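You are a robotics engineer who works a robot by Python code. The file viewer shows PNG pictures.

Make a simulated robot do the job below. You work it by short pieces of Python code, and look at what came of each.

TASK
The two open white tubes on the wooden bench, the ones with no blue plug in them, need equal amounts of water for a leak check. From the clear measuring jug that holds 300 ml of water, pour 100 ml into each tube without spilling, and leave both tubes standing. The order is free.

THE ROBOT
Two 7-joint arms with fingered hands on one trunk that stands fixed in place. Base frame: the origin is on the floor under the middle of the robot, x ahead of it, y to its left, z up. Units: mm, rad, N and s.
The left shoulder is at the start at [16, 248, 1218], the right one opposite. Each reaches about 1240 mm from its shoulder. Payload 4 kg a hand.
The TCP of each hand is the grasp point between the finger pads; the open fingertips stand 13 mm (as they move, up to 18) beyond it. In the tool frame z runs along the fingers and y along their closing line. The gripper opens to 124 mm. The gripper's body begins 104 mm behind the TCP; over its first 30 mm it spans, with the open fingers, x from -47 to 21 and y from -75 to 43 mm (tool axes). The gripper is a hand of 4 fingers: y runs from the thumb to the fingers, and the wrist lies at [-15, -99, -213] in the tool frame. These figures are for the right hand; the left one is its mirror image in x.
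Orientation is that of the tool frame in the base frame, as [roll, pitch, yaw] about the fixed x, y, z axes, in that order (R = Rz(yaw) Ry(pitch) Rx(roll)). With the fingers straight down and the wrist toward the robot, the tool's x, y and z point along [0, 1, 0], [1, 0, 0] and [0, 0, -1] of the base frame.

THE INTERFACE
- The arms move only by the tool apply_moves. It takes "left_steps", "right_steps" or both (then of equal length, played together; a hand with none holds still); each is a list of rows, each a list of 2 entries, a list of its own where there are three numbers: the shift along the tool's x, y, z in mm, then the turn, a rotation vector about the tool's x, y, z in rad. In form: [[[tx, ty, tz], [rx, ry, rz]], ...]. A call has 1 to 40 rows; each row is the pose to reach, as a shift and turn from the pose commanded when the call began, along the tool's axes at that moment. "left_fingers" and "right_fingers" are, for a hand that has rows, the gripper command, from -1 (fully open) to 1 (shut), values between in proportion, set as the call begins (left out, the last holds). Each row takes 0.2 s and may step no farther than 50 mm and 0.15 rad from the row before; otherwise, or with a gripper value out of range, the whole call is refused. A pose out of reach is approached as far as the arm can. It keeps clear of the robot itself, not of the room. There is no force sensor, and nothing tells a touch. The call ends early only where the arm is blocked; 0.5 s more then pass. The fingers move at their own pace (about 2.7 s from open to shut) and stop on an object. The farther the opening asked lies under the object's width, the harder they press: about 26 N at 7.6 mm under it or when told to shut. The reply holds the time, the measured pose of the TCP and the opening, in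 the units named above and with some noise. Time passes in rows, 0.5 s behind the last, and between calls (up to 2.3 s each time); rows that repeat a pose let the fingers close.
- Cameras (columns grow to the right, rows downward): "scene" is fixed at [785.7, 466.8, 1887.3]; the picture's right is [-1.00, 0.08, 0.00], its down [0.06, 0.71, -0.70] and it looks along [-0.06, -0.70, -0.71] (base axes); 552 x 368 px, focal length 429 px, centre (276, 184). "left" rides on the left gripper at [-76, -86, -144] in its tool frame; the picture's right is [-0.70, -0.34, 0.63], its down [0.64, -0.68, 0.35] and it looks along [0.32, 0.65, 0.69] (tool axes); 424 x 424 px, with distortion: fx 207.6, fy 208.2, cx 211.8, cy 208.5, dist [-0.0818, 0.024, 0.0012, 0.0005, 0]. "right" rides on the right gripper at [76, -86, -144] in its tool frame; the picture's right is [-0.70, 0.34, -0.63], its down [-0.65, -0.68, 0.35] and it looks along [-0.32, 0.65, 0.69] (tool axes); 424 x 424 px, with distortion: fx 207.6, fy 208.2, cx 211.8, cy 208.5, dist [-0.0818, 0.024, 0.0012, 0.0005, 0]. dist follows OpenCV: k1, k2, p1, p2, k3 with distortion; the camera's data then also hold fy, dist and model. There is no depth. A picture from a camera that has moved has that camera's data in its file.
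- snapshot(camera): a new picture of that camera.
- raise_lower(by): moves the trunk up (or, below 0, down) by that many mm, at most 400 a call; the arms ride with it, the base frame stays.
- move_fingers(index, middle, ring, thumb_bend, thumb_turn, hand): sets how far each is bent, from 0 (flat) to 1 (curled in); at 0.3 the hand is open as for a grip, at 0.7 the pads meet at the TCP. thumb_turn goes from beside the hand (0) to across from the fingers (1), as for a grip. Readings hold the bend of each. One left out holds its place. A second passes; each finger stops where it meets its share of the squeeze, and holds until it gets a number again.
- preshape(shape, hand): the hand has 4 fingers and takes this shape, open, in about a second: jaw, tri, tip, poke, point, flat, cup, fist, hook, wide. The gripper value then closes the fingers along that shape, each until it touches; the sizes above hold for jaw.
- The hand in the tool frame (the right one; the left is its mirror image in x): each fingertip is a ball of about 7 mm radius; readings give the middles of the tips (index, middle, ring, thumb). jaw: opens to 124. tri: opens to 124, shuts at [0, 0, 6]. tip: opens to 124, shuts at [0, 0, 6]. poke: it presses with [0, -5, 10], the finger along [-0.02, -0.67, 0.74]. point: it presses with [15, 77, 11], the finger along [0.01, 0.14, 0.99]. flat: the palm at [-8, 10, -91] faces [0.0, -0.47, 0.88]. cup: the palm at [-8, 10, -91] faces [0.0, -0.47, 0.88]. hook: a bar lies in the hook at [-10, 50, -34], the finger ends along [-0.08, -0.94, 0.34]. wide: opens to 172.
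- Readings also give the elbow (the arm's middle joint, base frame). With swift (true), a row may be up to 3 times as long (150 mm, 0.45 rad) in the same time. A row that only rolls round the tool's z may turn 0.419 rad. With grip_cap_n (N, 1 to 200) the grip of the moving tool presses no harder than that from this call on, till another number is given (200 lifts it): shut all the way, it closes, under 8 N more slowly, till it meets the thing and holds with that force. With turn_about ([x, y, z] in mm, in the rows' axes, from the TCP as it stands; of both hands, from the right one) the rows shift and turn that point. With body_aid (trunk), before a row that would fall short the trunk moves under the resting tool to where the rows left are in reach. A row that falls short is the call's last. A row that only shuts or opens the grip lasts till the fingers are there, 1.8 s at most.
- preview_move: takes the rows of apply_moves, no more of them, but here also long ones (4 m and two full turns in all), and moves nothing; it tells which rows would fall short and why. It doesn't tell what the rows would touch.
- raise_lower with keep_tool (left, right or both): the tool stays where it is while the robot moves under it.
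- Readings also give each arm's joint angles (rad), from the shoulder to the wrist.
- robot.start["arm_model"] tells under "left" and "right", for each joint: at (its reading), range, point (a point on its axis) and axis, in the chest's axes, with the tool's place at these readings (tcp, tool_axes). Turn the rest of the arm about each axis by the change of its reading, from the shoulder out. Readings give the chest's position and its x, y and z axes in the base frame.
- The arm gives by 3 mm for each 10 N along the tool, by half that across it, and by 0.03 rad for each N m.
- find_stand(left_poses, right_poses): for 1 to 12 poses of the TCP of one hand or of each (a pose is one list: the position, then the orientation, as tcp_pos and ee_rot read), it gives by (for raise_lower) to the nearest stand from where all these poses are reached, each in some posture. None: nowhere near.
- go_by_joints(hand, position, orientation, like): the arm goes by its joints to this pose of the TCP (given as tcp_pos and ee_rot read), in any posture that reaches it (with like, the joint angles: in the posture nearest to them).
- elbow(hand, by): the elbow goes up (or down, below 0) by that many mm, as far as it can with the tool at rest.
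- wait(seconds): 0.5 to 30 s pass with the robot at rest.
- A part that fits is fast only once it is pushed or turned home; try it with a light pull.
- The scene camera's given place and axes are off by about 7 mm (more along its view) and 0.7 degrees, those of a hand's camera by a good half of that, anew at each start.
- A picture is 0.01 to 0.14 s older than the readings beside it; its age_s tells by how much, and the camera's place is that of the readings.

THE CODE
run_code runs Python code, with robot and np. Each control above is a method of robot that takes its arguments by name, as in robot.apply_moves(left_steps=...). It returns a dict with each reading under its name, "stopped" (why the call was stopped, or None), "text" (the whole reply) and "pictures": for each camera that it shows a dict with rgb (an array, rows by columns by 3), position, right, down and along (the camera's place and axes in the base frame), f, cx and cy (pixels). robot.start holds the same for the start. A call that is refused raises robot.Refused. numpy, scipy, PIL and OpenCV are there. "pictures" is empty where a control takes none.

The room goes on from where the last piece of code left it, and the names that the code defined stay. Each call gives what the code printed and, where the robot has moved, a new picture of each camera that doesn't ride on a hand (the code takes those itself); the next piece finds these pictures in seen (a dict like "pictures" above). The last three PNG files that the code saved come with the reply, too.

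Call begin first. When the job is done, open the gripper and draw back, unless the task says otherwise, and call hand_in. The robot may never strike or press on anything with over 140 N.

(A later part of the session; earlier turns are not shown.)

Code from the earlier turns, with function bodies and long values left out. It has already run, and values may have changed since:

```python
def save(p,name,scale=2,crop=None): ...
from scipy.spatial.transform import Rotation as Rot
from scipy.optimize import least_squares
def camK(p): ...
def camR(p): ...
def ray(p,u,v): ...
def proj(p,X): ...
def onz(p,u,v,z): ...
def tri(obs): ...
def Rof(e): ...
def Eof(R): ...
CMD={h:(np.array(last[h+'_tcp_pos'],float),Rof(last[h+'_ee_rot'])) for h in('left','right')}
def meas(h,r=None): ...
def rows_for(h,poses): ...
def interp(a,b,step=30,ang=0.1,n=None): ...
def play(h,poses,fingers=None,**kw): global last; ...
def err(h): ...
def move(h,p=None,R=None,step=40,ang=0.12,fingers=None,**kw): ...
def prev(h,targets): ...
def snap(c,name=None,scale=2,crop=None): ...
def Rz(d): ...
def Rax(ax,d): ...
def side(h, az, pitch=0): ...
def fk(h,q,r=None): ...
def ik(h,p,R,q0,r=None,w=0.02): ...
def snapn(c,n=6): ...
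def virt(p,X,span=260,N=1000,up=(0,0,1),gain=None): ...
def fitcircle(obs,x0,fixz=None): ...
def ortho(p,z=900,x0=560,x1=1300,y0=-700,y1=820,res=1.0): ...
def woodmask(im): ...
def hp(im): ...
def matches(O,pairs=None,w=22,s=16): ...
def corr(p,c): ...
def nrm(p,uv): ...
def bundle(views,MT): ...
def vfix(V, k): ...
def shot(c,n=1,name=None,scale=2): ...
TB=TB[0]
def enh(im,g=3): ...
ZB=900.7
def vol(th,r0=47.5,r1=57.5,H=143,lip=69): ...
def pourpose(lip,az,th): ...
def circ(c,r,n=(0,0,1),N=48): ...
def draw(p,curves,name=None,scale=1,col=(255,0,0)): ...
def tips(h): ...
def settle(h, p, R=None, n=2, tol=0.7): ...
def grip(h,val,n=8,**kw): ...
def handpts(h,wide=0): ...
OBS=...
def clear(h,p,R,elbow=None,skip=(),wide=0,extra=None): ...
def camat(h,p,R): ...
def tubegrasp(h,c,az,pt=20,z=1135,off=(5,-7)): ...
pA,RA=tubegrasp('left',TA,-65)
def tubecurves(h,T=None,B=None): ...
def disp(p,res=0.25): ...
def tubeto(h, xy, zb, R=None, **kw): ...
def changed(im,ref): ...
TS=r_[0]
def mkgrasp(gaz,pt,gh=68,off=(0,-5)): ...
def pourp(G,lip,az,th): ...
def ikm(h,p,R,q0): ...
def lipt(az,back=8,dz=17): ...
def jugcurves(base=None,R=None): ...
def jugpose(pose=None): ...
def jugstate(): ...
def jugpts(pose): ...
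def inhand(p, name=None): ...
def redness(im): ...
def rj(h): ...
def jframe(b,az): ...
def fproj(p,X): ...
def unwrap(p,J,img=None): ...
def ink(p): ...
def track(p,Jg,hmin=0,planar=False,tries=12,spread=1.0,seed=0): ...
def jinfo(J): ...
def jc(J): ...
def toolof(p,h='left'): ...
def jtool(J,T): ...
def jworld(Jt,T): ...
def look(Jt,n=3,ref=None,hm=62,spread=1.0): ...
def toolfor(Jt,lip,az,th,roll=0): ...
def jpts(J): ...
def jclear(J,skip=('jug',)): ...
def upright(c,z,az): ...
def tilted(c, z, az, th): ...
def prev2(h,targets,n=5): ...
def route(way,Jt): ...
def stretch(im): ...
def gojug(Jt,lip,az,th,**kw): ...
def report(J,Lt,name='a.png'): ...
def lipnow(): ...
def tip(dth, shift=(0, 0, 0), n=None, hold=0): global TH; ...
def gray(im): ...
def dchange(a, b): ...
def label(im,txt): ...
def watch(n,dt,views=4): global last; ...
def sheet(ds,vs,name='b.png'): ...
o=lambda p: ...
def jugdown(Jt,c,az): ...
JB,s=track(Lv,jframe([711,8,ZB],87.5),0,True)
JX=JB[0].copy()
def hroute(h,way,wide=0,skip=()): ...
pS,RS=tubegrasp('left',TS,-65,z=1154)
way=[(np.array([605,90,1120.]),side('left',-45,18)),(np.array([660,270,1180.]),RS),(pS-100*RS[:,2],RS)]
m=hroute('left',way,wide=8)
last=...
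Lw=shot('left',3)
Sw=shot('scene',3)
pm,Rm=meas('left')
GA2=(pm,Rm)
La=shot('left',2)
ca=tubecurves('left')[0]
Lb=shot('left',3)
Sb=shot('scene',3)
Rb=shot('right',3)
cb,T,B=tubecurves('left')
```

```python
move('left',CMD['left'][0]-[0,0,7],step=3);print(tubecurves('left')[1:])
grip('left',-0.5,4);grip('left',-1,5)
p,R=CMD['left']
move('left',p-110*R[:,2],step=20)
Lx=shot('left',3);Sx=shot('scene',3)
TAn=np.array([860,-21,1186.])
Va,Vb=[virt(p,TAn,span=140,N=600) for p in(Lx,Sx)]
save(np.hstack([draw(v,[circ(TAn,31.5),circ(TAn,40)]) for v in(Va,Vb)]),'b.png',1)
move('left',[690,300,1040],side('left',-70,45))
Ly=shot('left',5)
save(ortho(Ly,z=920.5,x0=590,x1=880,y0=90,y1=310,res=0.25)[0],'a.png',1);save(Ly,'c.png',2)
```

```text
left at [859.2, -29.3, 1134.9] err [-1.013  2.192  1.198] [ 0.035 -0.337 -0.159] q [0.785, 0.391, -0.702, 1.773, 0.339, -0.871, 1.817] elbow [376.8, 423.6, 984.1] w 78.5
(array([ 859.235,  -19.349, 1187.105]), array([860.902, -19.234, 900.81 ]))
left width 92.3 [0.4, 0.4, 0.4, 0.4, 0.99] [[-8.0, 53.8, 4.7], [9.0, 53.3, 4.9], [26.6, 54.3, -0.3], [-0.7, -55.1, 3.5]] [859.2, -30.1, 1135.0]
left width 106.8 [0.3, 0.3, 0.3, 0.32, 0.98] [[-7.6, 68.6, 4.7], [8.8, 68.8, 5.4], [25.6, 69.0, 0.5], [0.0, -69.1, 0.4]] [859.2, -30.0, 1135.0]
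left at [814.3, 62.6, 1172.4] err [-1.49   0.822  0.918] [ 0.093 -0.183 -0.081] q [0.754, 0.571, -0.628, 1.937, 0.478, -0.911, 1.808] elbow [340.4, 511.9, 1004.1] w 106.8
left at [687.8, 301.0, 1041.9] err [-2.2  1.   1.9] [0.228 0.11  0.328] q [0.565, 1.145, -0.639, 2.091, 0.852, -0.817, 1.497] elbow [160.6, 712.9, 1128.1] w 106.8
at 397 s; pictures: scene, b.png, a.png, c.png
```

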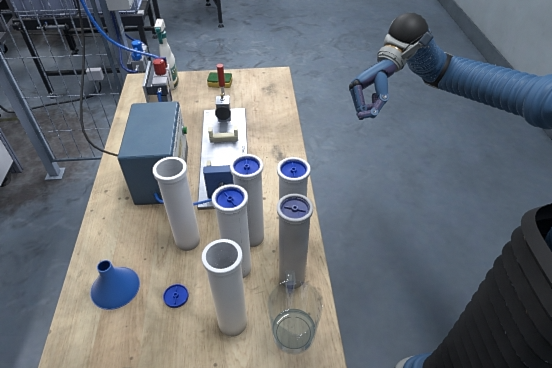

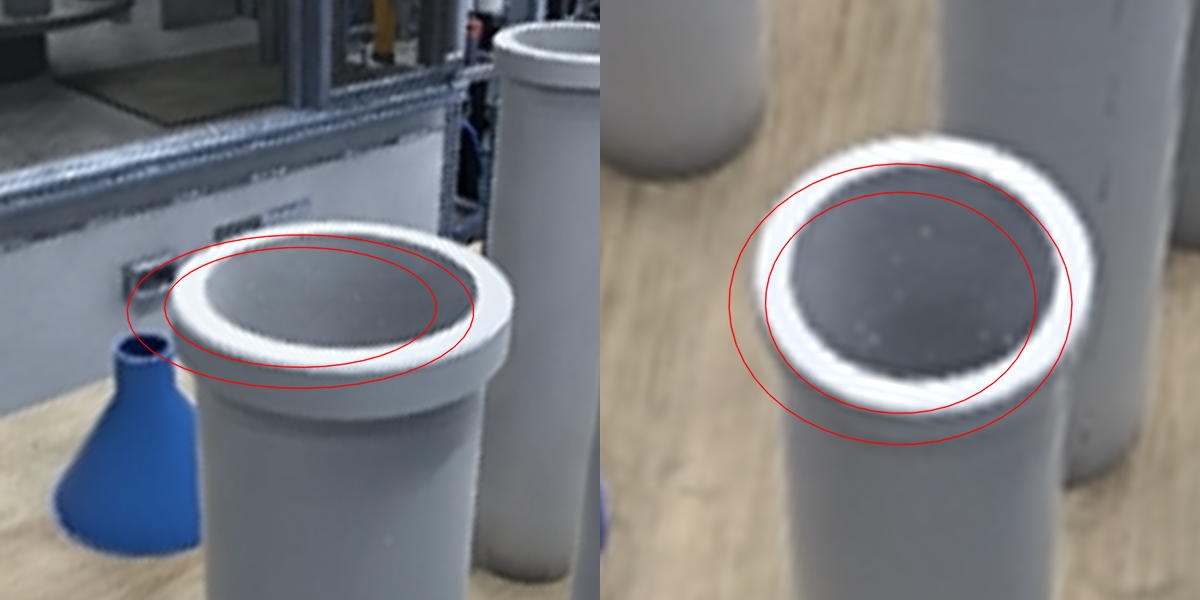

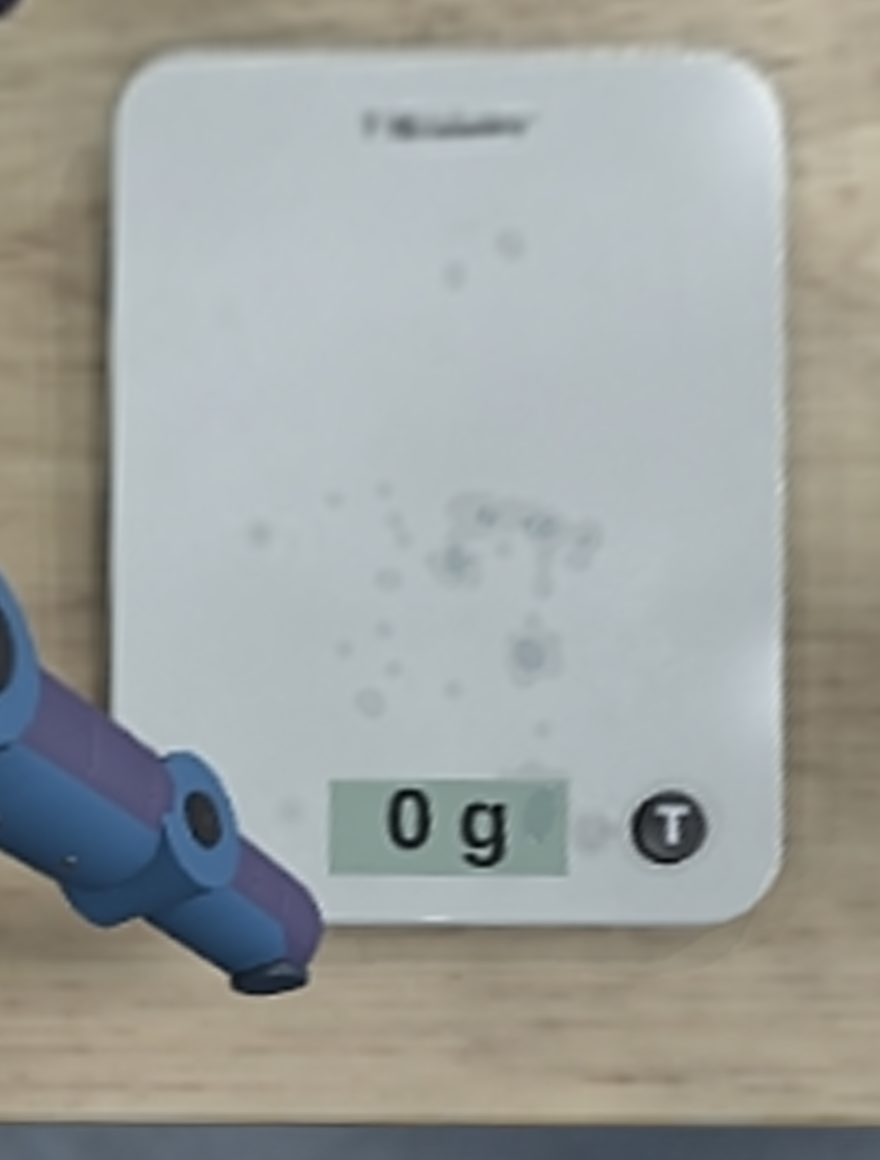

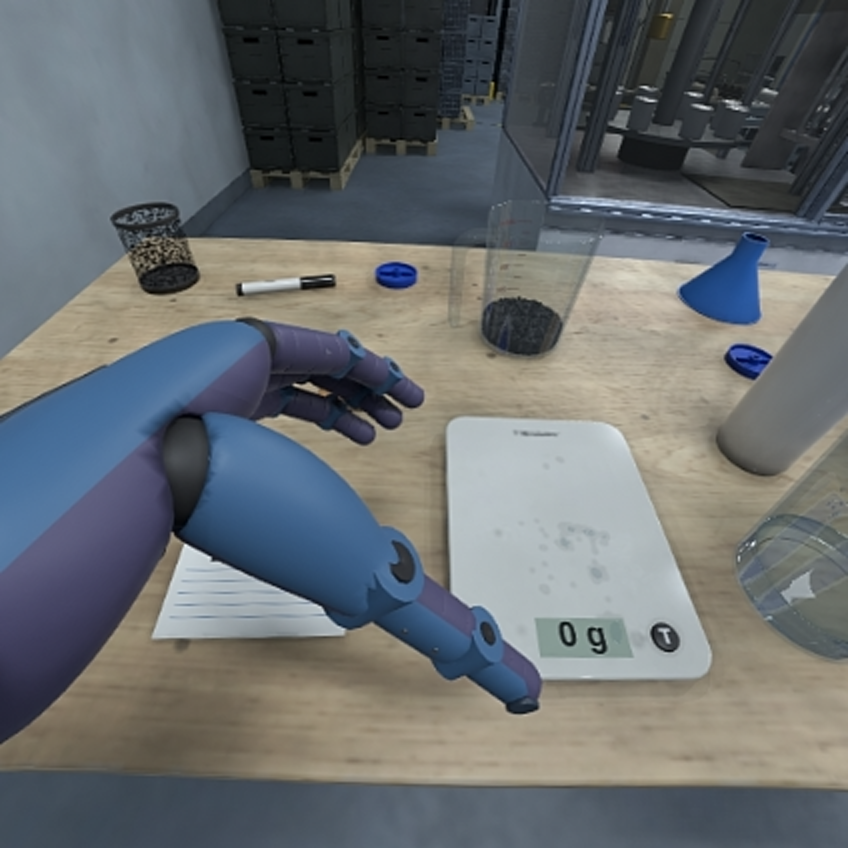

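```python
TA2=tri([(Va,343,292),(Vb,323,273)]);print(TA2);TA2=TA2[0];OBS['A']=(TA2[:2],40,1186)
for i,y in enumerate(np.arange(-480,-700,-60)):
    OBS['box%da'%i]=(np.array([1040,y]),50,1100);OBS['box%db'%i]=(np.array([1110,y]),50,1100)
move('left',[600,430,1150],side('left',-80,35))
pB,RB=tubegrasp('right',TB,72,pt=22)
preB=(pB-90*RB[:,2]+[0,0,15],RB)
pS2,RS2=tubegrasp('right',[787,172],45,pt=22,z=1154)
hi=np.array([0,0,175.])
wayB=[(np.array([750,-380,1340.]),RB),(preB[0]+[0,0,90],RB),preB]
carry=[(pB,RB),(pB+hi+[10,0,0],RB),(pB+hi+[0,340,0],side('right',60,22)),(pS2+hi-[0,0,20],RS2),(pS2,RS2),(pS2-100*RS2[:,2],RS2)]
hroute('right',wayB+carry,skip=('B',))
prev2('right',wayB+carry,4)
q=np.array(last['right_joint angles'])
for T in wayB+carry:
    q,m,e,pts=ikm('right',*T,q);print(T[0].round(),q,round(m,2),round(e,1),pts[3].round(),clear('right',*T,pts[3],skip=('B',)))
```

```text
(array([ 855.543,  -29.733, 1186.639]), [0.6, 0.6])
left at [599.2, 430.9, 1151.4] err [-0.8  0.9  1.4] [-0.051 -0.062  0.113] q [0.478, 1.663, -0.628, 2.072, 2.096, -0.356, 0.583] elbow [23.1, 767.7, 1345.2] w 106.8
right route clearance {'P3': 51, 'box0a': 49, 'P1': 56}
every row is in reach
[ 750. -380. 1340.] [ 0.726  0.953 -0.169  1.844 -1.763  1.019 -1.941] 0.67 0.0 [ 239. -666. 1104.] {}
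[ 951. -360. 1274.] [ 0.977  0.658 -0.348  1.327 -1.828  0.966 -2.258] 0.74 0.0 [ 375. -554. 1103.] {}
[ 951. -360. 1184.] [ 0.861  0.645 -0.332  1.322 -1.804  0.884 -2.346] 0.66 0.0 [ 352. -549. 1060.] {'P3': 54, 'box0a': 59}
[ 976. -281. 1135.] [ 0.852  0.547 -0.39   1.296 -1.902  0.802 -2.311] 0.69 0.0 [ 371. -504. 1037.] {'P1': 56, 'P3': 58, 'box0a': 59}
[ 986. -281. 1310.] [ 1.081  0.55  -0.41   1.276 -1.943  0.967 -2.172] 0.83 0.0 [ 422. -505. 1127.] {}
[ 976.   59. 1310.] [ 1.72   0.455 -1.67   1.429 -2.511  0.659 -0.63 ] 0.35 0.0 [ 486. -441. 1378.] {}
[ 788.  180. 1309.] [ 2.162  0.183 -2.106  1.825 -2.477  1.148  0.165] 0.38 0.0 [ 448. -309. 1582.] {}
[ 788.  180. 1154.] [ 1.973  0.127 -2.205  1.818 -2.693  1.221  0.332] 0.17 0.1 [ 495. -282. 1492.] {}
[ 723.  115. 1191.] [ 2.043  0.278 -2.179  2.058 -2.705  1.311  0.319] 0.16 0.1 [ 470. -359. 1522.] {}
at 402 s; pictures: scene
```

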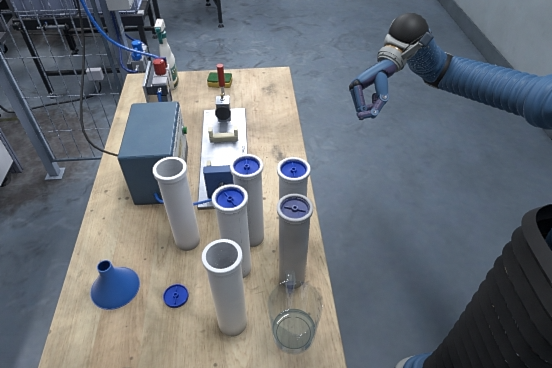

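```python
def armclear(h,skip=()): return clear(h,*meas(h),np.array(last[h+'_elbow']),skip=skip)
def smove(h,p,R,seg=90,lim=25,skip=(),**kw):
    a=CMD[h];p=np.array(p,float)
    n=int(np.ceil(max(np.linalg.norm(p-a[0])/seg,np.linalg.norm(Rot.from_matrix(a[1].T@R).as_rotvec())/0.35,1e-3)))
    rv=Rot.from_matrix(a[1].T@R).as_rotvec()
    for i in range(1,n+1):
        T=(a[0]+(p-a[0])*i/n,a[1]@Rot.from_rotvec(rv*i/n).as_matrix())
        c=clear(h,*T,np.array(last[h+'_elbow'])-[0,0,25],skip=skip)
        if c and min(c.values())<lim: print('HALT',T[0],c);raise RuntimeError('clearance')
        play(h,interp(CMD[h],T,kw.get('step',25),kw.get('ang',0.08)))
    print(h,last[h+'_tcp_pos'],'q',last[h+'_joint angles'],'elbow',last[h+'_elbow'],armclear(h,skip),last[h+'_grip_width'])
last=robot.preshape(shape='jaw',hand='right');grip('right',-1,5)
smove('right',*wayB[0],seg=150,step=40)
last=robot.elbow(hand='right',by=150);print(last['right_elbow'],last['right_joint angles'],err('right'),last['stopped'])
smove('right',*wayB[1],skip=('B',));smove('right',*preB,skip=('B',))
Rc=shot('right',3);Sc=shot('scene',3)
cv_=[circ(TB,40),circ(TB,31.5),circ(np.r_[TB[:2],ZB],33)]+tips('right')
draw(Rc,cv_,'a.png',2)
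Va,Vb=[virt(p,TB,span=160,N=640) for p in(Rc,Sc)]
save(np.hstack([draw(v,cv_) for v in(Va,Vb)]),'b.png',1)
```

```text
right width 116.0 [0.3, 0.3, 0.3, 0.2, 0.98] [[8.1, 69.1, 4.1], [-8.7, 69.6, 4.9], [-25.0, 69.1, 0.3], [0.8, -69.2, 2.3]] [517.9, -251.4, 1303.2]
right [748.9, -381.2, 1342.6] q [0.728, 0.962, -0.159, 1.857, -1.758, 1.025, -1.937] elbow [239.8, -670.4, 1108.2] {} 116.0
[175.3, -738.4, 1252.1] [1.086, 1.279, -0.789, 1.861, -1.529, 0.642, -1.897] (array([-1.5, -1.7,  2.2]), array([-0.162, -0.165,  0.084])) None
right [949.0, -360.3, 1275.0] q [1.197, 0.894, -0.864, 1.356, -1.513, 0.681, -2.197] elbow [344.6, -638.2, 1199.6] {} 116.0
right [948.6, -360.6, 1186.2] q [1.075, 0.888, -0.85, 1.351, -1.482, 0.592, -2.292] elbow [329.2, -633.7, 1159.1] {'P3': 53, 'box0a': 62} 116.0
at 422 s; pictures: scene, a.png, b.png
```

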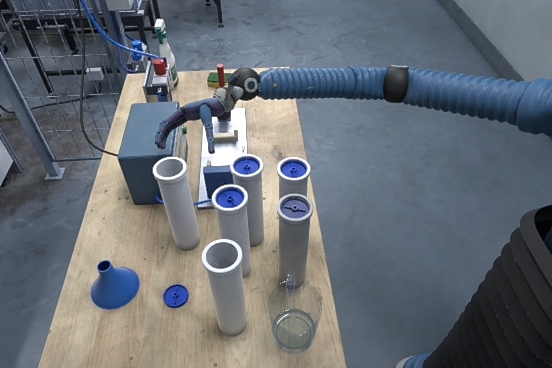

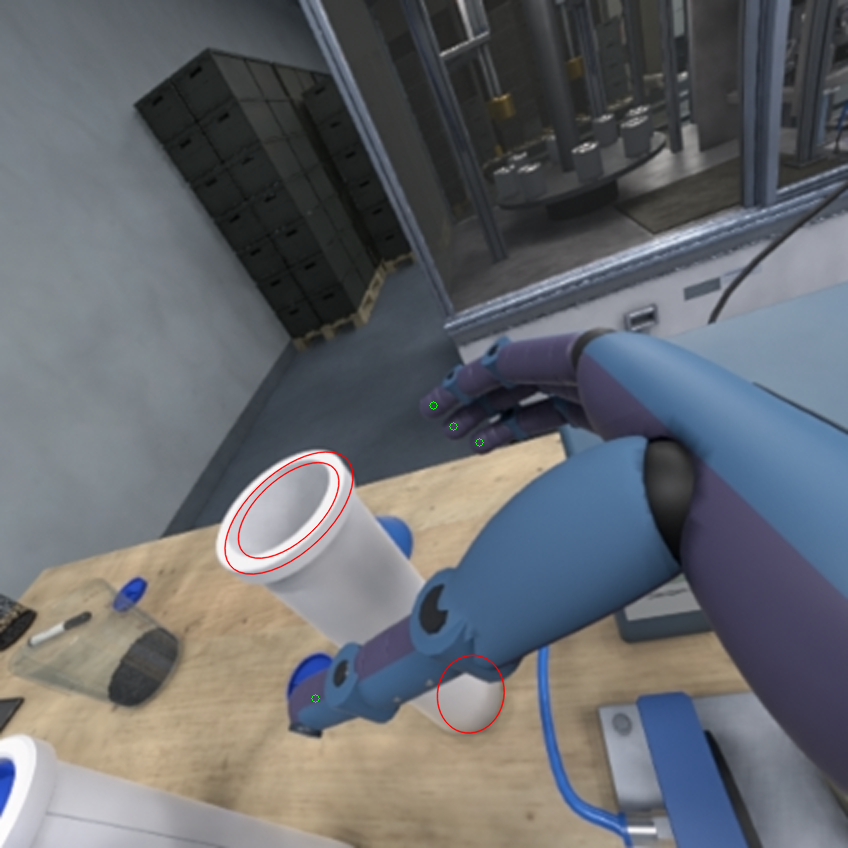

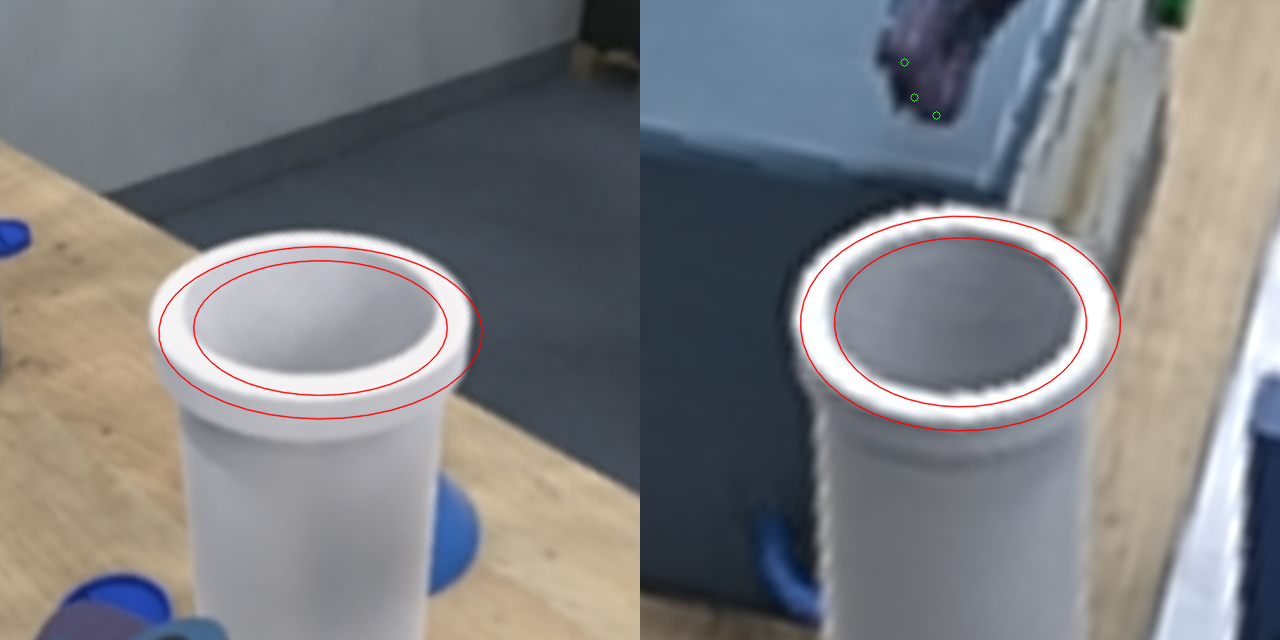

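```python
TB2=tri([(Va,311,310),(Vb,317,312)]);print(TB2,TB);TB2=TB2[0];TB0=TB2.copy()
pB,RB=tubegrasp('right',TB2,72,pt=22)
move('right',pB-err('right')[0],RB,step=18);settle('right',pB,RB)
grip('right',-0.55,4);Ra=shot('right',1);grip('right',1,12,grip_cap_n=20)
pm,Rm=meas('right');GB=(pm,Rm)
tubeT=Rm.T@(np.r_[TB2[:2],1187]-pm);tubeB=Rm.T@(np.r_[TB2[:2],ZB]-pm)
Rb=shot('right',2);ca=tubecurves('right')[0]
move('right',CMD['right'][0]+[0,0,30],step=8)
Rc=shot('right',2);Sc=shot('scene',2);cb,T,B=tubecurves('right');print(T,B)
save(np.hstack([draw(Rb,ca,scale=2),draw(Rc,cb,scale=2)]),'a.png',1)
draw(virt(Sc,(T+B)/2,span=400,N=700),cb,'b.png')
```

```text
(array([ 978.531, -287.08 , 1187.73 ]), [1.1, 1.1]) [ 978.938 -288.704 1184.565]
right at [977.2, -279.3, 1136.6] err [-0.698 -1.158  4.085] [-0.108 -0.182  0.084] q [1.08, 0.785, -0.937, 1.323, -1.606, 0.496, -2.194] elbow [360.2, -595.9, 1142.6] w 116.0
right settled [976.2, -280.2, 1134.2] [-3.123, -1.191, 1.239]
right width 97.6 [0.39, 0.39, 0.39, 0.38, 0.99] [[7.6, 54.3, 4.6], [-8.7, 56.3, 4.6], [-25.7, 54.7, 0.2], [0.2, -56.5, 3.3]] [976.2, -279.8, 1134.7]
right width 81.0 [0.46, 0.46, 0.46, 0.43, 1.0] [[7.5, 43.7, 4.9], [-8.9, 44.3, 5.8], [-25.7, 44.8, -0.2], [0.0, -46.8, 6.5]] [976.0, -279.1, 1133.8]
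right at [974.8, -278.4, 1165.0] err [-1.976  0.497  4.085] [ 0.084 -0.045  0.089] q [1.112, 0.794, -0.937, 1.339, -1.62, 0.527, -2.145] elbow [364.7, -597.9, 1152.5] w 80.4
[ 977.505 -286.448 1218.181] [ 976.497 -286.105  931.883]
at 439 s; pictures: scene, a.png, b.png
```

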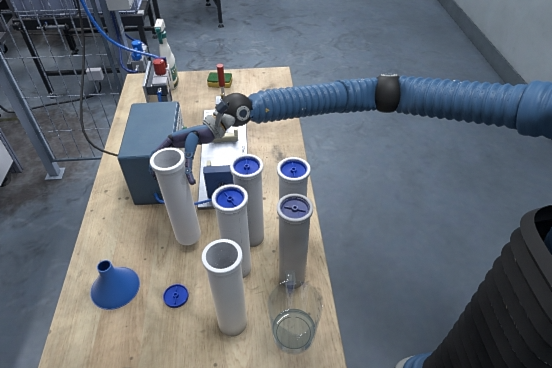

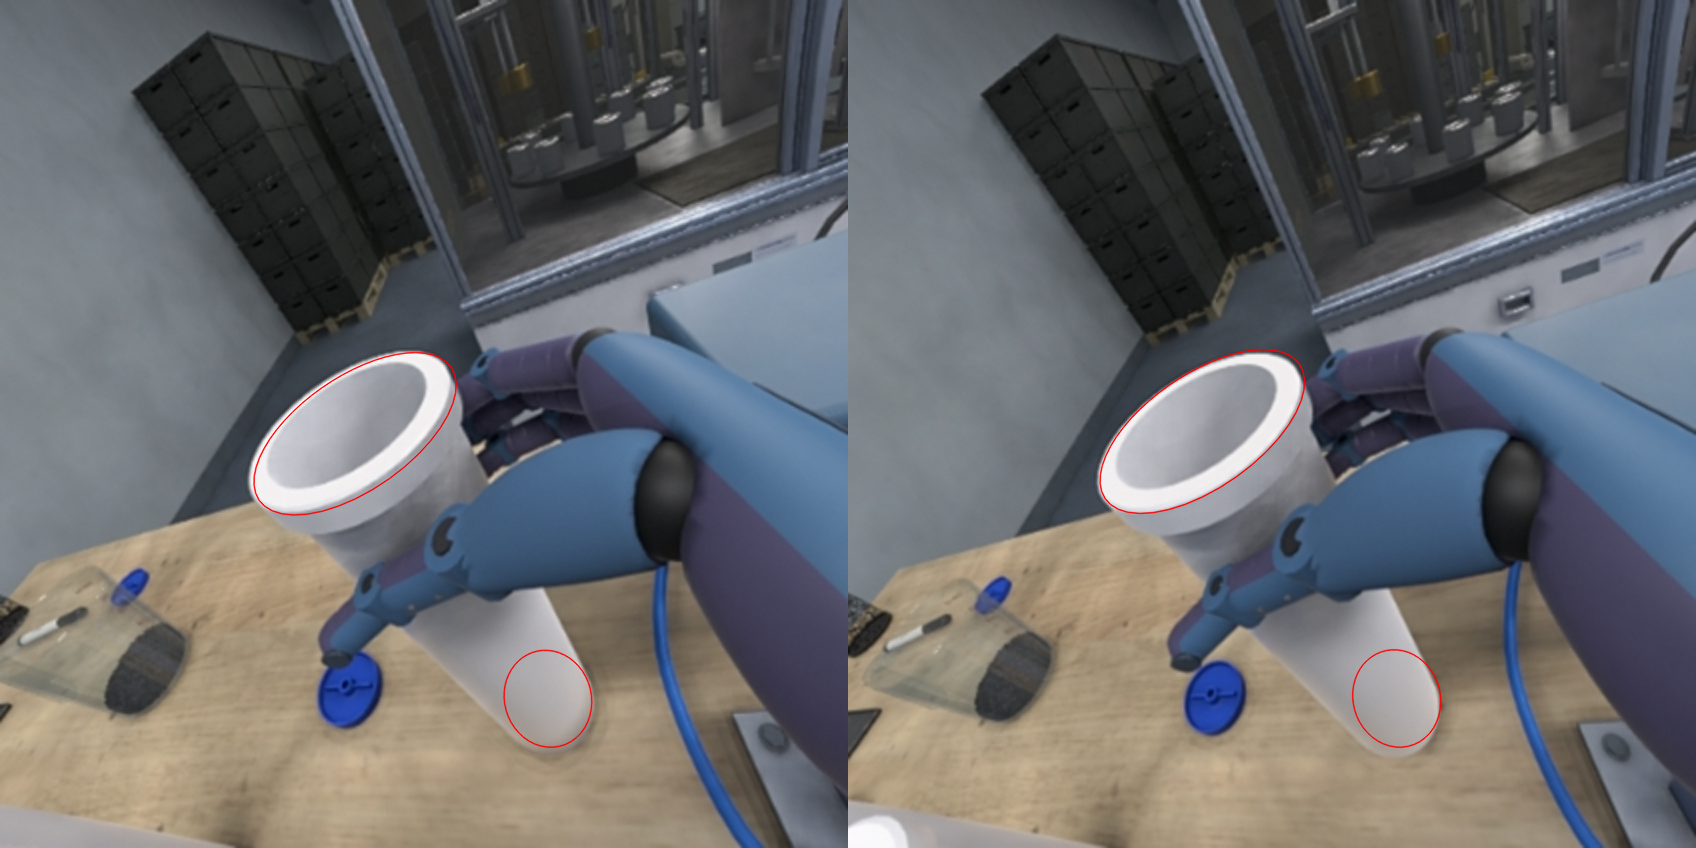

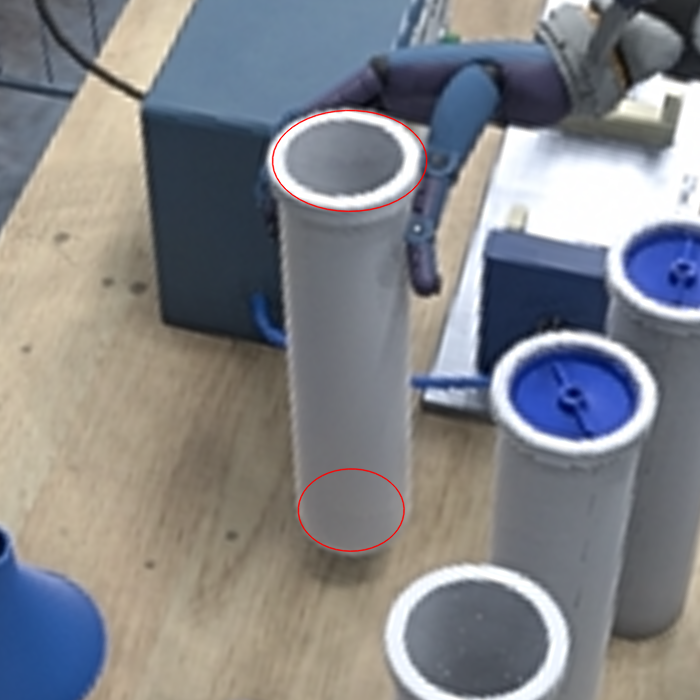

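```python
del OBS['B']
def tubeT_(h,xy,zb,az,az0):
    R=Rz(az-az0)@GB[1];return np.r_[xy,zb]-R@tubeB,R
def cm(h,T):
    pm,Rm=meas(h);pc,Rc=CMD[h];return T[0]+pc-pm,T[1]@Rm.T@Rc
smove('right',*cm('right',tubeT_('right',[988,-285],1095,72,72)))
last=robot.elbow(hand='right',by=150);print(last['right_elbow'],last['right_joint angles'],err('right'),last['stopped'])
smove('right',*cm('right',tubeT_('right',[988,70],1095,62,72)),lim=40)
smove('right',*cm('right',tubeT_('right',[789,174],1085,45,72)),lim=40)
smove('right',*cm('right',tubeT_('right',[789,174],935,45,72)),seg=50,lim=25,step=18)
Rc=shot('right',2);Lc=shot('left',3);cb,T,B=tubecurves('right');print(T,B)
save(np.hstack([draw(Rc,cb,scale=2),draw(virt(Lc,(T+B)/2,span=400,N=848),cb)]),'a.png',1);save(disp(Lc),'d.png',1)
```

```text
right [984.7, -278.6, 1327.7] q [1.316, 0.771, -0.923, 1.302, -1.648, 0.71, -2.049] elbow [396.6, -592.8, 1226.8] {} 80.7
[373.4, -614.3, 1376.3] [1.799, 0.85, -1.747, 1.302, -1.056, 0.36, -2.197] (array([-2.845, -1.583,  3.885]), array([-0.059, -0.11 ,  0.052])) None
right [986.9, 79.1, 1327.3] q [2.248, 0.134, -2.557, 1.388, 0.215, -0.291, -2.539] elbow [432.3, -297.8, 1599.8] {} 79.9
right [788.8, 181.6, 1317.0] q [2.363, 0.077, -2.292, 1.834, 0.757, -0.991, -2.806] elbow [394.5, -261.4, 1652.8] {} 79.9
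right [792.3, 183.9, 1167.2] q [2.059, 0.101, -2.246, 1.833, 0.497, -1.183, -2.759] elbow [481.5, -270.0, 1522.0] {} 79.9
[ 790.928  175.562 1220.388] [790.909 175.99  934.088]
at 468 s; pictures: scene, a.png, d.png
```

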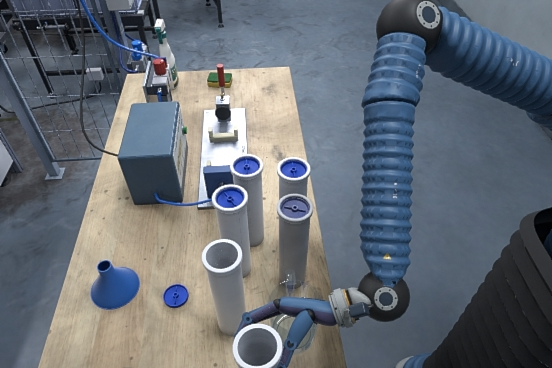

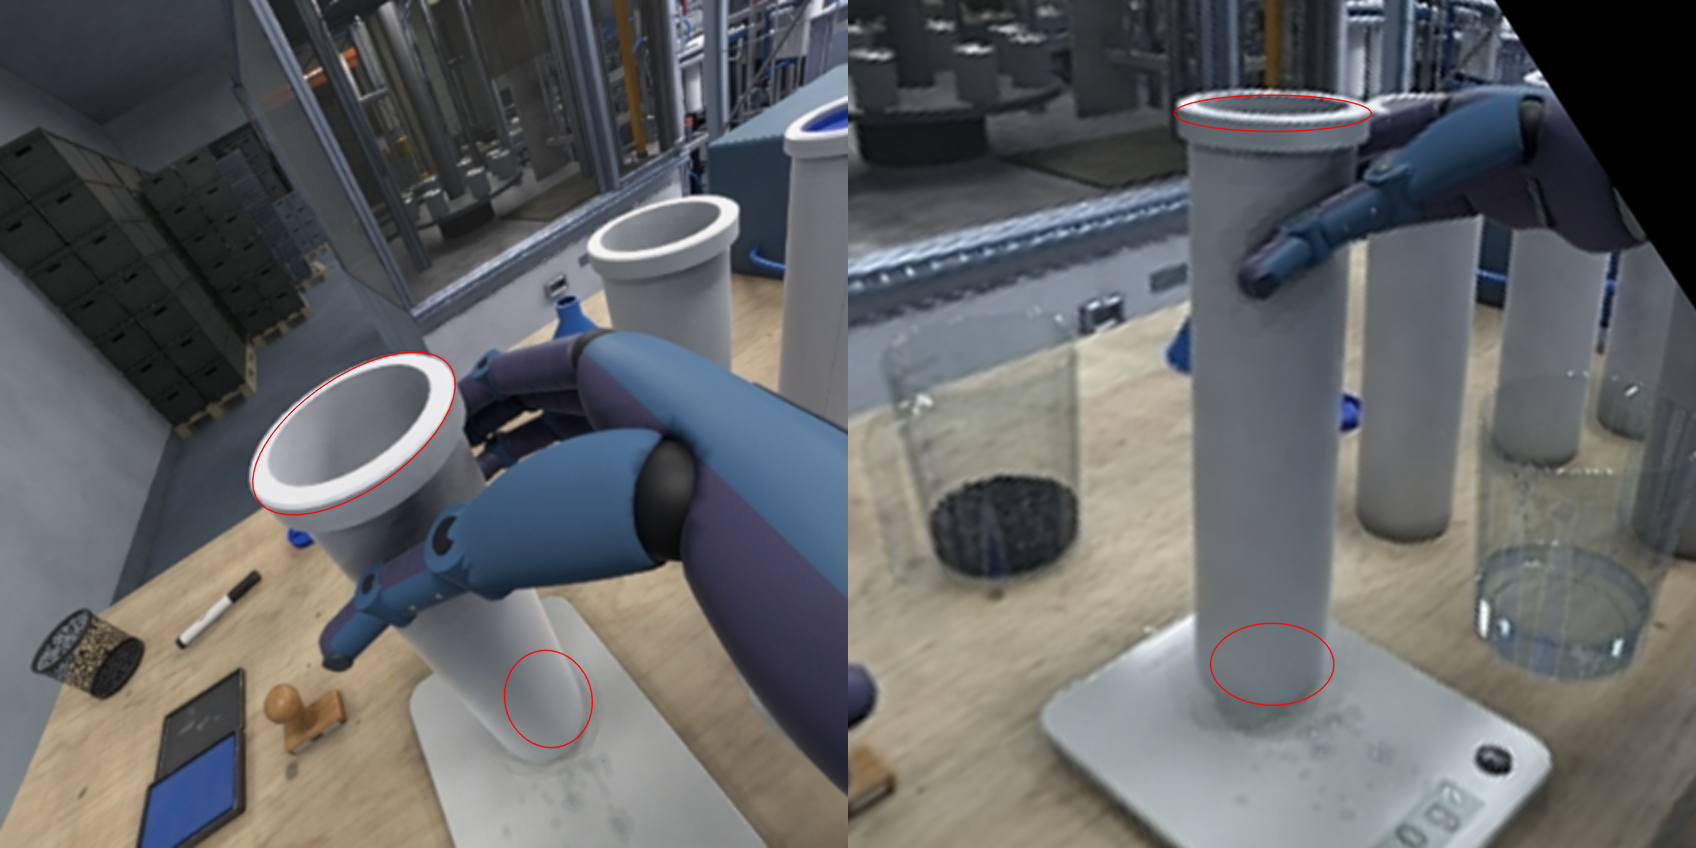

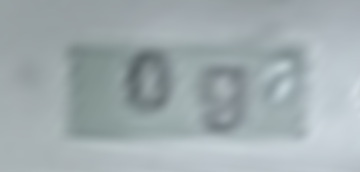

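```python
pm,Rm=meas('right');_,T,B=tubecurves('right')
tubeB=Rm.T@(B+6*np.array([np.cos(np.radians(45)),np.sin(np.radians(45)),0])-pm)
_,T,B=tubecurves('right');n=(T-B)/np.linalg.norm(T-B);D=Rot.from_rotvec(np.cross(n,[0,0,1])).as_matrix()
Rn=D@Rm
move('right',*cm('right',(np.array([787,169,924])-Rn@tubeB,Rn)),step=8)
ref=disp(shot('left',2));ims=[ref]
for i in range(8):
    move('right',CMD['right'][0]-[0,0,1.3]);last=robot.wait(seconds=0.8)
    d=disp(shot('left',2));c=dchange(ref,d);ims.append(d);print(tubecurves('right')[2],c)
    if c>0.5: break
save(np.vstack(ims[-3:]),'d.png',1)
if c>0.5:
    PLACE_B=(CMD['right'],meas('right'))
    grip('right',-0.5,4);grip('right',-1,5)
    p,R=CMD['right'];move('right',p-100*R[:,2],step=20);print(armclear('right'))
    Re=shot('right',3);Se=shot('scene',3);Le=shot('left',4)
    TSn=np.array([787,169,1205.5]);Va,Vb,Vc=[virt(p,TSn,span=140,N=600) for p in(Re,Se,Le)]
    save(np.hstack([draw(v,[circ(TSn,31.5),circ(TSn,40)]) for v in(Va,Vb,Vc)]),'b.png',1);save(disp(Le),'e.png',2)
```

```text
right at [787.6, 175.2, 1158.6] err [-2.46  -1.069  2.648] [-0.317 -0.283  0.454] q [2.061, 0.108, -2.258, 1.852, 0.501, -1.187, -2.765] elbow [478.9, -276.4, 1524.0] w 79.3
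right at [788.1, 175.4, 1157.5] err [-1.96  -0.869  2.848] [-0.389 -0.273  0.291] q [2.059, 0.106, -2.258, 1.85, 0.499, -1.187, -2.763] elbow [478.4, -275.2, 1522.7] w 79.2
[788.826 167.369 924.581] 0.014030040241777897
right at [787.1, 175.2, 1155.2] err [-2.96  -1.069  1.848] [-0.348 -0.314  0.291] q [2.058, 0.106, -2.26, 1.85, 0.497, -1.187, -2.763] elbow [480.4, -275.7, 1520.0] w 80.4
[787.726 167.469 921.981] 0.012820074334740639
right at [787.9, 176.5, 1154.6] err [-2.16   0.231  2.548] [-0.389 -0.273  0.291] q [2.054, 0.105, -2.262, 1.848, 0.496, -1.189, -2.761] elbow [479.2, -276.1, 1521.9] w 80.4
[788.526 168.469 921.681] 0.011918173171579838
right at [788.0, 176.0, 1154.3] err [-2.06  -0.269  3.548] [-0.348 -0.314  0.291] q [2.054, 0.105, -2.262, 1.848, 0.494, -1.189, -2.759] elbow [481.9, -278.4, 1522.0] w 80.7
[788.326 168.169 921.081] 2.283919095993042
right width 95.9 [0.4, 0.4, 0.4, 0.39, 0.99] [[8.1, 53.1, 4.9], [-8.9, 53.5, 6.0], [-24.8, 53.8, -0.2], [-0.4, -54.9, 4.2]] [787.9, 176.3, 1154.1]
right width 107.1 [0.3, 0.3, 0.3, 0.03, 0.98] [[7.5, 69.5, 5.4], [-8.6, 69.2, 5.1], [-24.0, 69.8, 0.5], [-0.2, -68.8, 0.8]] [787.9, 176.2, 1154.1]
right at [723.3, 110.5, 1192.3] err [-1.449 -0.732  2.756] [-0.389 -0.273  0.291] q [2.164, 0.229, -2.271, 2.079, 0.492, -1.251, -2.733] elbow [450.4, -337.9, 1565.2] w 107.1
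{}
at 497 s; pictures: scene, d.png, b.png, e.png
```

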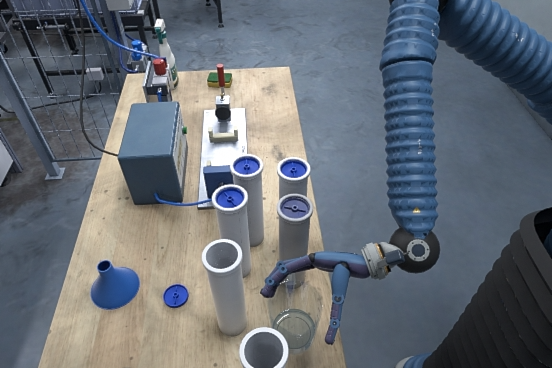

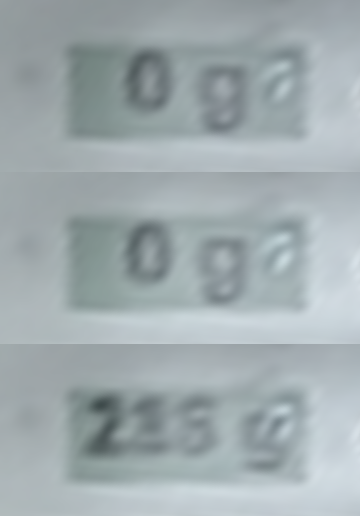

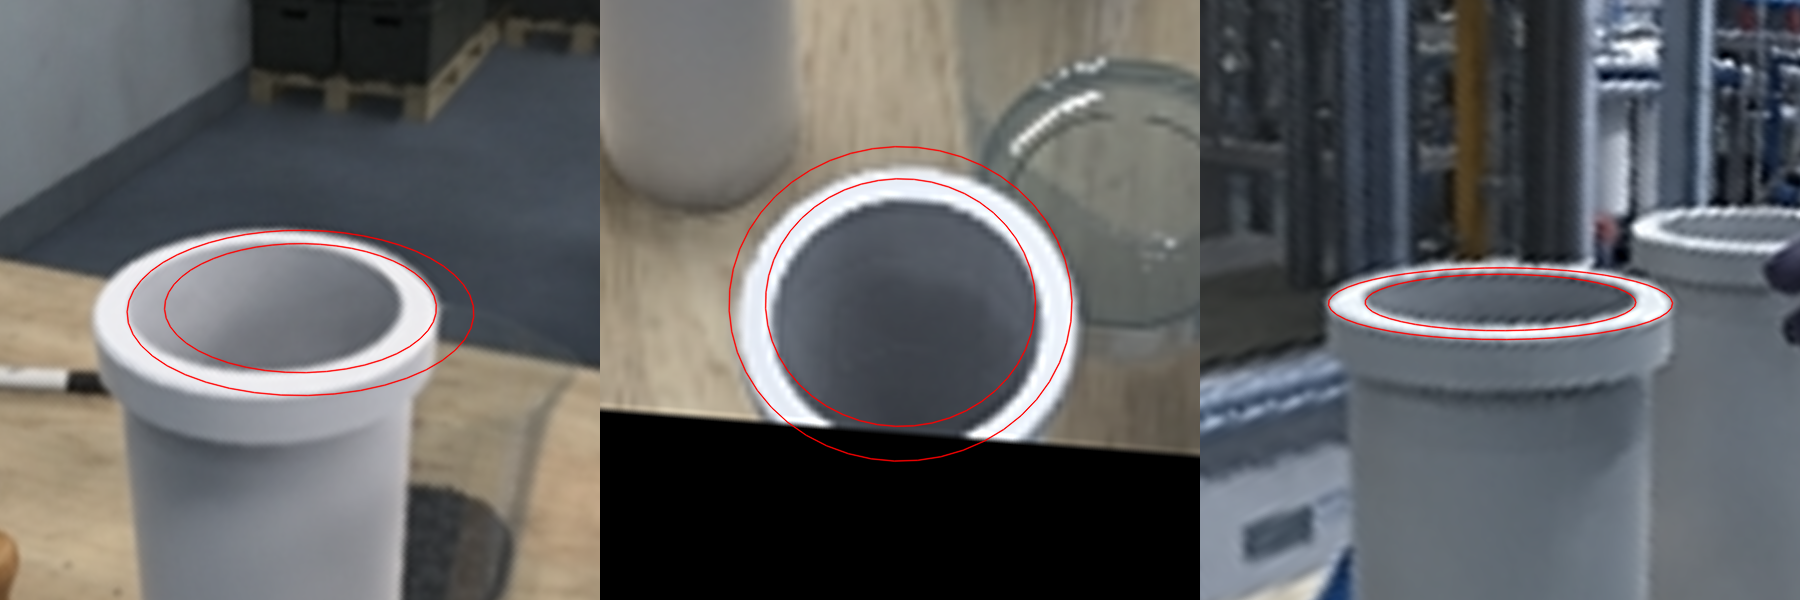

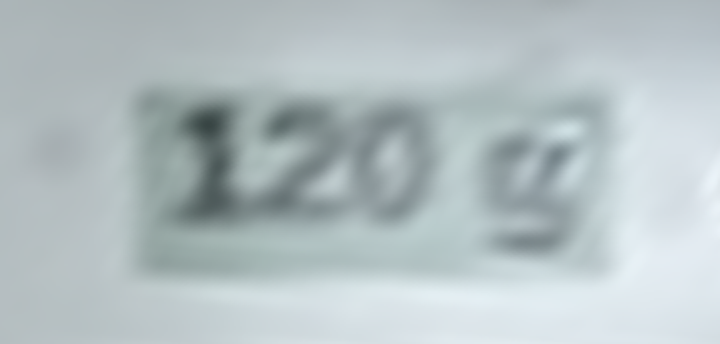

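```python
r_=tri([(Va,265,306),(Vb,307,323),(Vc,300,297)]);print(r_);TS=r_[0];OBS['S']=(TS[:2],40,1206)
way=[(np.array([660,30,1300.]),side('right',55,30)),(np.array([560,-150,1330.]),side('right',75,40)),(np.array([520,-250,1300.]),side('right',90,40))]
hroute('right',way)
if prev2('right',way,8):
    for w in way: smove('right',*w,seg=150,step=40)
# jug interior with the spout's profile
hz=np.linspace(2.6,145,300);rin=47.5+0.07*hz
fl=np.interp(hz,[0,100,110,123,135,145],[0,0,1.2,3.3,7.5,13.2])
def Vof(th,head=0):
    t=np.radians(th);lev=np.max(hz*np.cos(t)-(rin+fl)*np.sin(t))+head
    c=np.clip((hz*np.cos(t)-lev)/np.sin(t)/rin,-1,1)
    return np.trapezoid(rin**2*(np.arccos(c)-c*np.sqrt(1-c*c)),hz)/1000
ths=np.arange(50,82,0.25);V0t=np.array([Vof(t) for t in ths]);At=np.array([Vof(t,2)-Vof(t) for t in ths])/2
print([(t,round(Vof(t))) for t in range(56,76,2)])
tA=[218,218.7,220,220.4,221.3,221.7,222.6,223,224.4,224.8,225.4,225.8,226.7,227.1,228.7,229.1,240.4,241,243.3,243.9,264.4,265,267.2,267.8,279.4,280.2,290.5,290.9,302.4,302.6,306.6,307.6,330]
hA=[54,54.75,54.75,55.5,55.5,56.25,56.25,57,57,57.75,57.75,58.5,58.5,59.25,59.25,60,60,61,61,62,62,63,63,64,64,64.95,64.95,65.3,65.3,65.38,65.38,60,60]
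obs=[(228.3,0),(230.4,1),(231.5,3),(235.5,8),(239.4,10),(242.1,12),(245.5,26),(247.5,35),(249.6,38),(251.6,43),(253.6,45),(255.7,48),(257.7,50),(260.4,50),(262,52),(264.4,53),(266.1,54),(269.4,65),(271.4,73),(273.5,77),(275.1,79),(276.7,80),(278.4,81),(281.7,87),(283.7,89),(285.8,93),(287.9,94),(290.5,94),(292.2,96),(294.3,98),(298.1,99),(301.8,102),(304.1,104),(305.8,105),(309.6,106),(311.1,106)]
def simulate(par,tt,hh,V=300,dt=0.1):
    off,k,lag,pw=par;ts=np.arange(tt[0],tt[-1],dt);th=np.interp(ts-0.26,tt,hh)+off;out=[];V_=V;qs=[]
    v0=np.interp(th,ths,V0t);a=np.interp(th,ths,At)
    for i in range(len(ts)):
        q=k*max((V_-v0[i])/a[i],0)**pw;V_-=q*dt;out.append(V-V_);qs.append(q)
    return ts,np.array(out),np.array(qs)
def res(x):
    ts,o,_=simulate(x,tA,hA);return np.interp([t-x[2] for t,w in obs],ts,o)-[w for t,w in obs]
fit=least_squares(res,[-1,1,0.5,2.0],bounds=([-5,0.01,0,1],[5,20,2.5,3.5]));print(fit.x,fit.fun.round(1))
```

```text
(array([ 783.42 ,  174.947, 1206.244]), [2.0, 2.0, 1.9])
right route clearance {'S': 59}
right hand would fall short: row 12, 13, 14, 15, 16, 17, 18, 19, 20, 21, 22, 23, 24 (row 12: joint 3, 7 at its end (1 is at the shoulder); short by 21.0 mm and 0.035 rad; another posture of the arm reaches the last pose; with body_aid the robot looks for a place from which the rows are in reach)
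[(56, 329), (58, 286), (60, 248), (62, 213), (64, 179), (66, 148), (68, 121), (70, 98), (72, 77), (74, 58)]
[-1.362  0.107  0.671  3.5  ] [ 0.   0.1 -0.3 -1.7 -1.5 -0.3  1.5  0.5  1.6 -1.  -1.2 -2.8 -3.8 -2.6 -4.1 -4.4 -3.2 -0.1 -0.6 -0.8 -0.9 -0.5 -0.3 -1.   2.   0.9  1.8  3.5  2.9  3.1  4.7
  3.3  2.1  1.7  1.3  1.3]
at 499 s; pictures: scene
```

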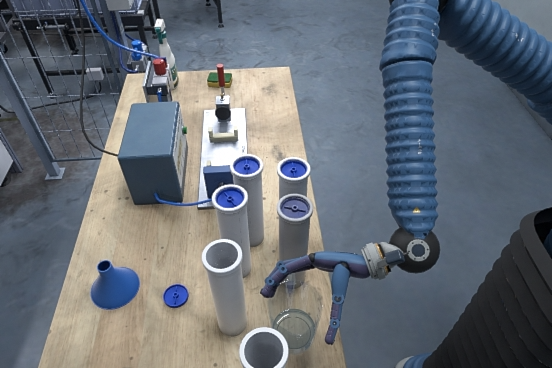

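```python
Rn=CMD['right'][1]
for tgt in([[680,60,1330],[640,-150,1420]],[[680,60,1330],[620,-60,1450]]):
    way=[(np.array(t,float),side('right',35,35)) for t in tgt];way[0]=(way[0][0],Rn)
    ok=prev2('right',way,8)
    if ok: break
if ok:
    for w in way: smove('right',*w,seg=150,step=40)
    Rt_=side('right',70,45);pt_=np.array([560,-280,1440.])
    try:
        last=robot.go_by_joints(hand='right',position=pt_.tolist(),orientation=Eof(Rt_).tolist(),like=[1.45,1.28,-1.0,2.24,-1.79,1.15,-1.62]);print(last['text'])
        CMD['right']=(pt_,Rt_);print(err('right'))
    except robot.Refused as e: print('refused',e)
```

```text
right hand would fall short: row 14, 15, 16 (row 14: joint 3, 7 at its end (1 is at the shoulder); short by 28.0 mm and 0.035 rad; another posture of the arm reaches the last pose; with body_aid the robot looks for a place from which the rows are in reach)
right hand would fall short: row 14, 15, 16 (row 14: joint 1, 3, 7 at its end (1 is at the shoulder); short by 9.0 mm and 0.017 rad; another posture of the arm reaches the last pose; with body_aid the robot looks for a place from which the rows are in reach)
at 502 s; pictures: scene
```

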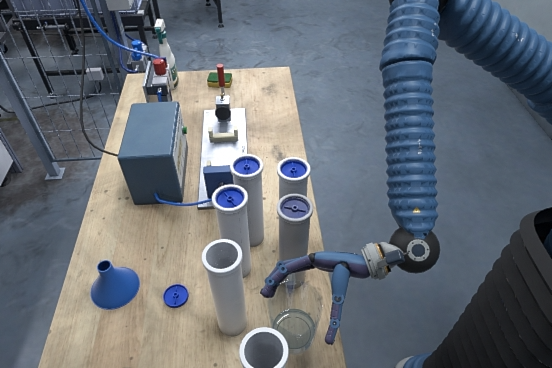

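```python
ok=False
for t2,az,pt in(([660,-40,1430],35,15),([680,20,1430],40,20),([700,60,1420],45,22)):
    way=[(np.array([690,70,1320.]),Rn),(np.array(t2,float),side('right',az,pt))]
    ok=prev2('right',way,8)
    if ok: break
if ok:
    for w in way: smove('right',*w,seg=150,step=40)
    Rt_=side('right',70,35);pt_=np.array([560,-280,1440.])
    try:
        last=robot.go_by_joints(hand='right',position=pt_.tolist(),orientation=Eof(Rt_).tolist(),like=[1.45,1.28,-1.0,2.24,-1.79,1.0,-1.62]);print(last['text'])
        CMD['right']=(pt_,Rt_);print(err('right'))
    except robot.Refused as e: print('refused',e)
```

```text
every row is in reach
right [685.8, 69.2, 1321.9] q [2.382, 0.368, -2.206, 2.187, 0.677, -1.176, -2.873] elbow [368.6, -409.3, 1645.7] {} 107.1
right [657.2, -41.1, 1433.6] q [2.567, 0.56, -2.213, 2.295, 0.752, -1.281, -2.869] elbow [276.8, -497.6, 1669.9] {} 107.1
refused it found no way there; nothing moved
at 510 s; pictures: scene
```

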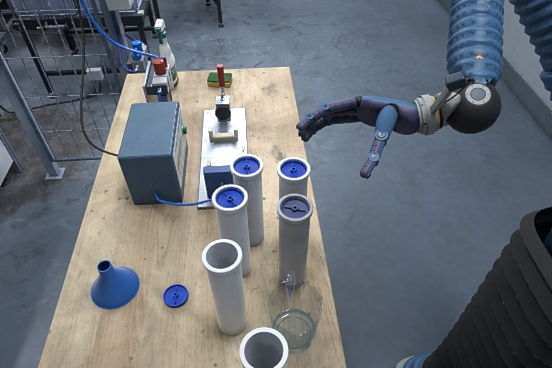

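```python
q0=np.array(last['right_joint angles'])
qt,e1,e2,_=ik('right',np.array([560,-260,1400.]),side('right',75,35),[1.45,1.28,-1.0,2.24,-1.79,1.0,-1.62]);print(qt,e1,e2)
q1=np.array([2.2,0.8,-1.7,2.2,0.4,-0.35,-2.6]);q2=np.array([1.8,1.1,-1.3,2.2,-1.2,0.35,-1.2])
a=q0
for b in(q1,q2,qt):
    for s in np.linspace(0,1,5)[1:]:
        p,R,pts=fk('right',a+(b-a)*s);print(p.round(),pts[3].round(),pts[5].round(),clear('right',p,R,pts[3]))
    a=b;print()
```

```text
[ 1.469  1.384 -0.948  2.272 -1.653  0.954 -1.528] 0.0020022862778690284 0.0003676731762223298
[ 636.   28. 1463.] [ 296. -518. 1638.] [ 427.  -78. 1493.] {}
[ 608.   73. 1503.] [ 311. -542. 1602.] [ 433.  -85. 1511.] {}
[ 572.   93. 1551.] [ 321. -566. 1564.] [ 441. -101. 1531.] {}
[ 534.   90. 1597.] [ 325. -590. 1527.] [ 450. -125. 1550.] {}

[ 504.   58. 1623.] [ 321. -618. 1484.] [ 458. -161. 1548.] {}
[ 486.   23. 1618.] [ 310. -644. 1443.] [ 466. -200. 1545.] {}
[ 491.  -13. 1590.] [ 291. -668. 1406.] [ 471. -242. 1539.] {}
[ 525.  -56. 1554.] [ 267. -690. 1373.] [ 473. -285. 1532.] {}

[ 533.  -96. 1514.] [ 238. -708. 1349.] [ 463. -320. 1525.] {}
[ 544. -142. 1473.] [ 206. -724. 1331.] [ 450. -354. 1518.] {}
[ 554. -197. 1434.] [ 172. -737. 1318.] [ 435. -384. 1513.] {}
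[ 560. -260. 1400.] [ 136. -748. 1311.] [ 417. -411. 1510.] {}
at 510 s; pictures: none, as the robot has not moved
```

```python
def hop(h,q):
    global last
    p,R,_=fk(h,q)
    try:
        last=robot.go_by_joints(hand=h,position=p.tolist(),orientation=Eof(R).tolist(),like=list(map(float,q)))
    except robot.Refused as e:
        print('refused',e);return False
    CMD[h]=(p,R);print(last['stopped'],last[h+'_tcp_pos'],last[h+'_joint angles'],last[h+'_elbow'],err(h));return not last['stopped']
for q in(q1,q2,qt):
    if not hop('right',q): break
```

```text
refused it found no way there; nothing moved
at 512 s; pictures: scene
```

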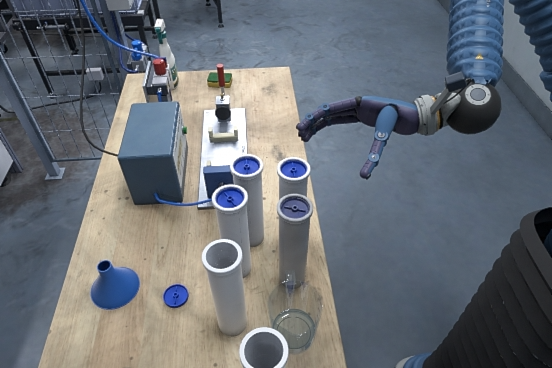

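```python
path=[];a=q0
for b in(q1,q2,qt):
    for s in np.linspace(0,1,13)[1:]:
        p,R,pts=fk('right',a+(b-a)*s);path.append((p,R))
    a=b
r=robot.preview_move(right_steps=rows_for('right',path));print(r['text'])
r=robot.preview_move(right_steps=rows_for('right',path[:12]));print(r['text'])
print(max(np.linalg.norm(a[0]-b[0]) for a,b in zip([CMD['right']]+path,path)),max(np.linalg.norm(Rot.from_matrix(a[1].T@b[1]).as_rotvec()) for a,b in zip([CMD['right']]+path,path)))
```

```text
every row is in reach
right fingertips at the last pose, as now bent (base frame): [[626.0, -270.0, 1406.0], [624.0, -280.0, 1393.0], [622.0, -293.0, 1382.0], [491.0, -242.0, 1402.0]]
every row is in reach
right fingertips at the last pose, as now bent (base frame): [[597.0, 103.0, 1588.0], [592.0, 106.0, 1572.0], [588.0, 106.0, 1556.0], [464.0, 80.0, 1618.0]]
30.891612411244385 0.11429857808959291
at 514 s; pictures: scene
```

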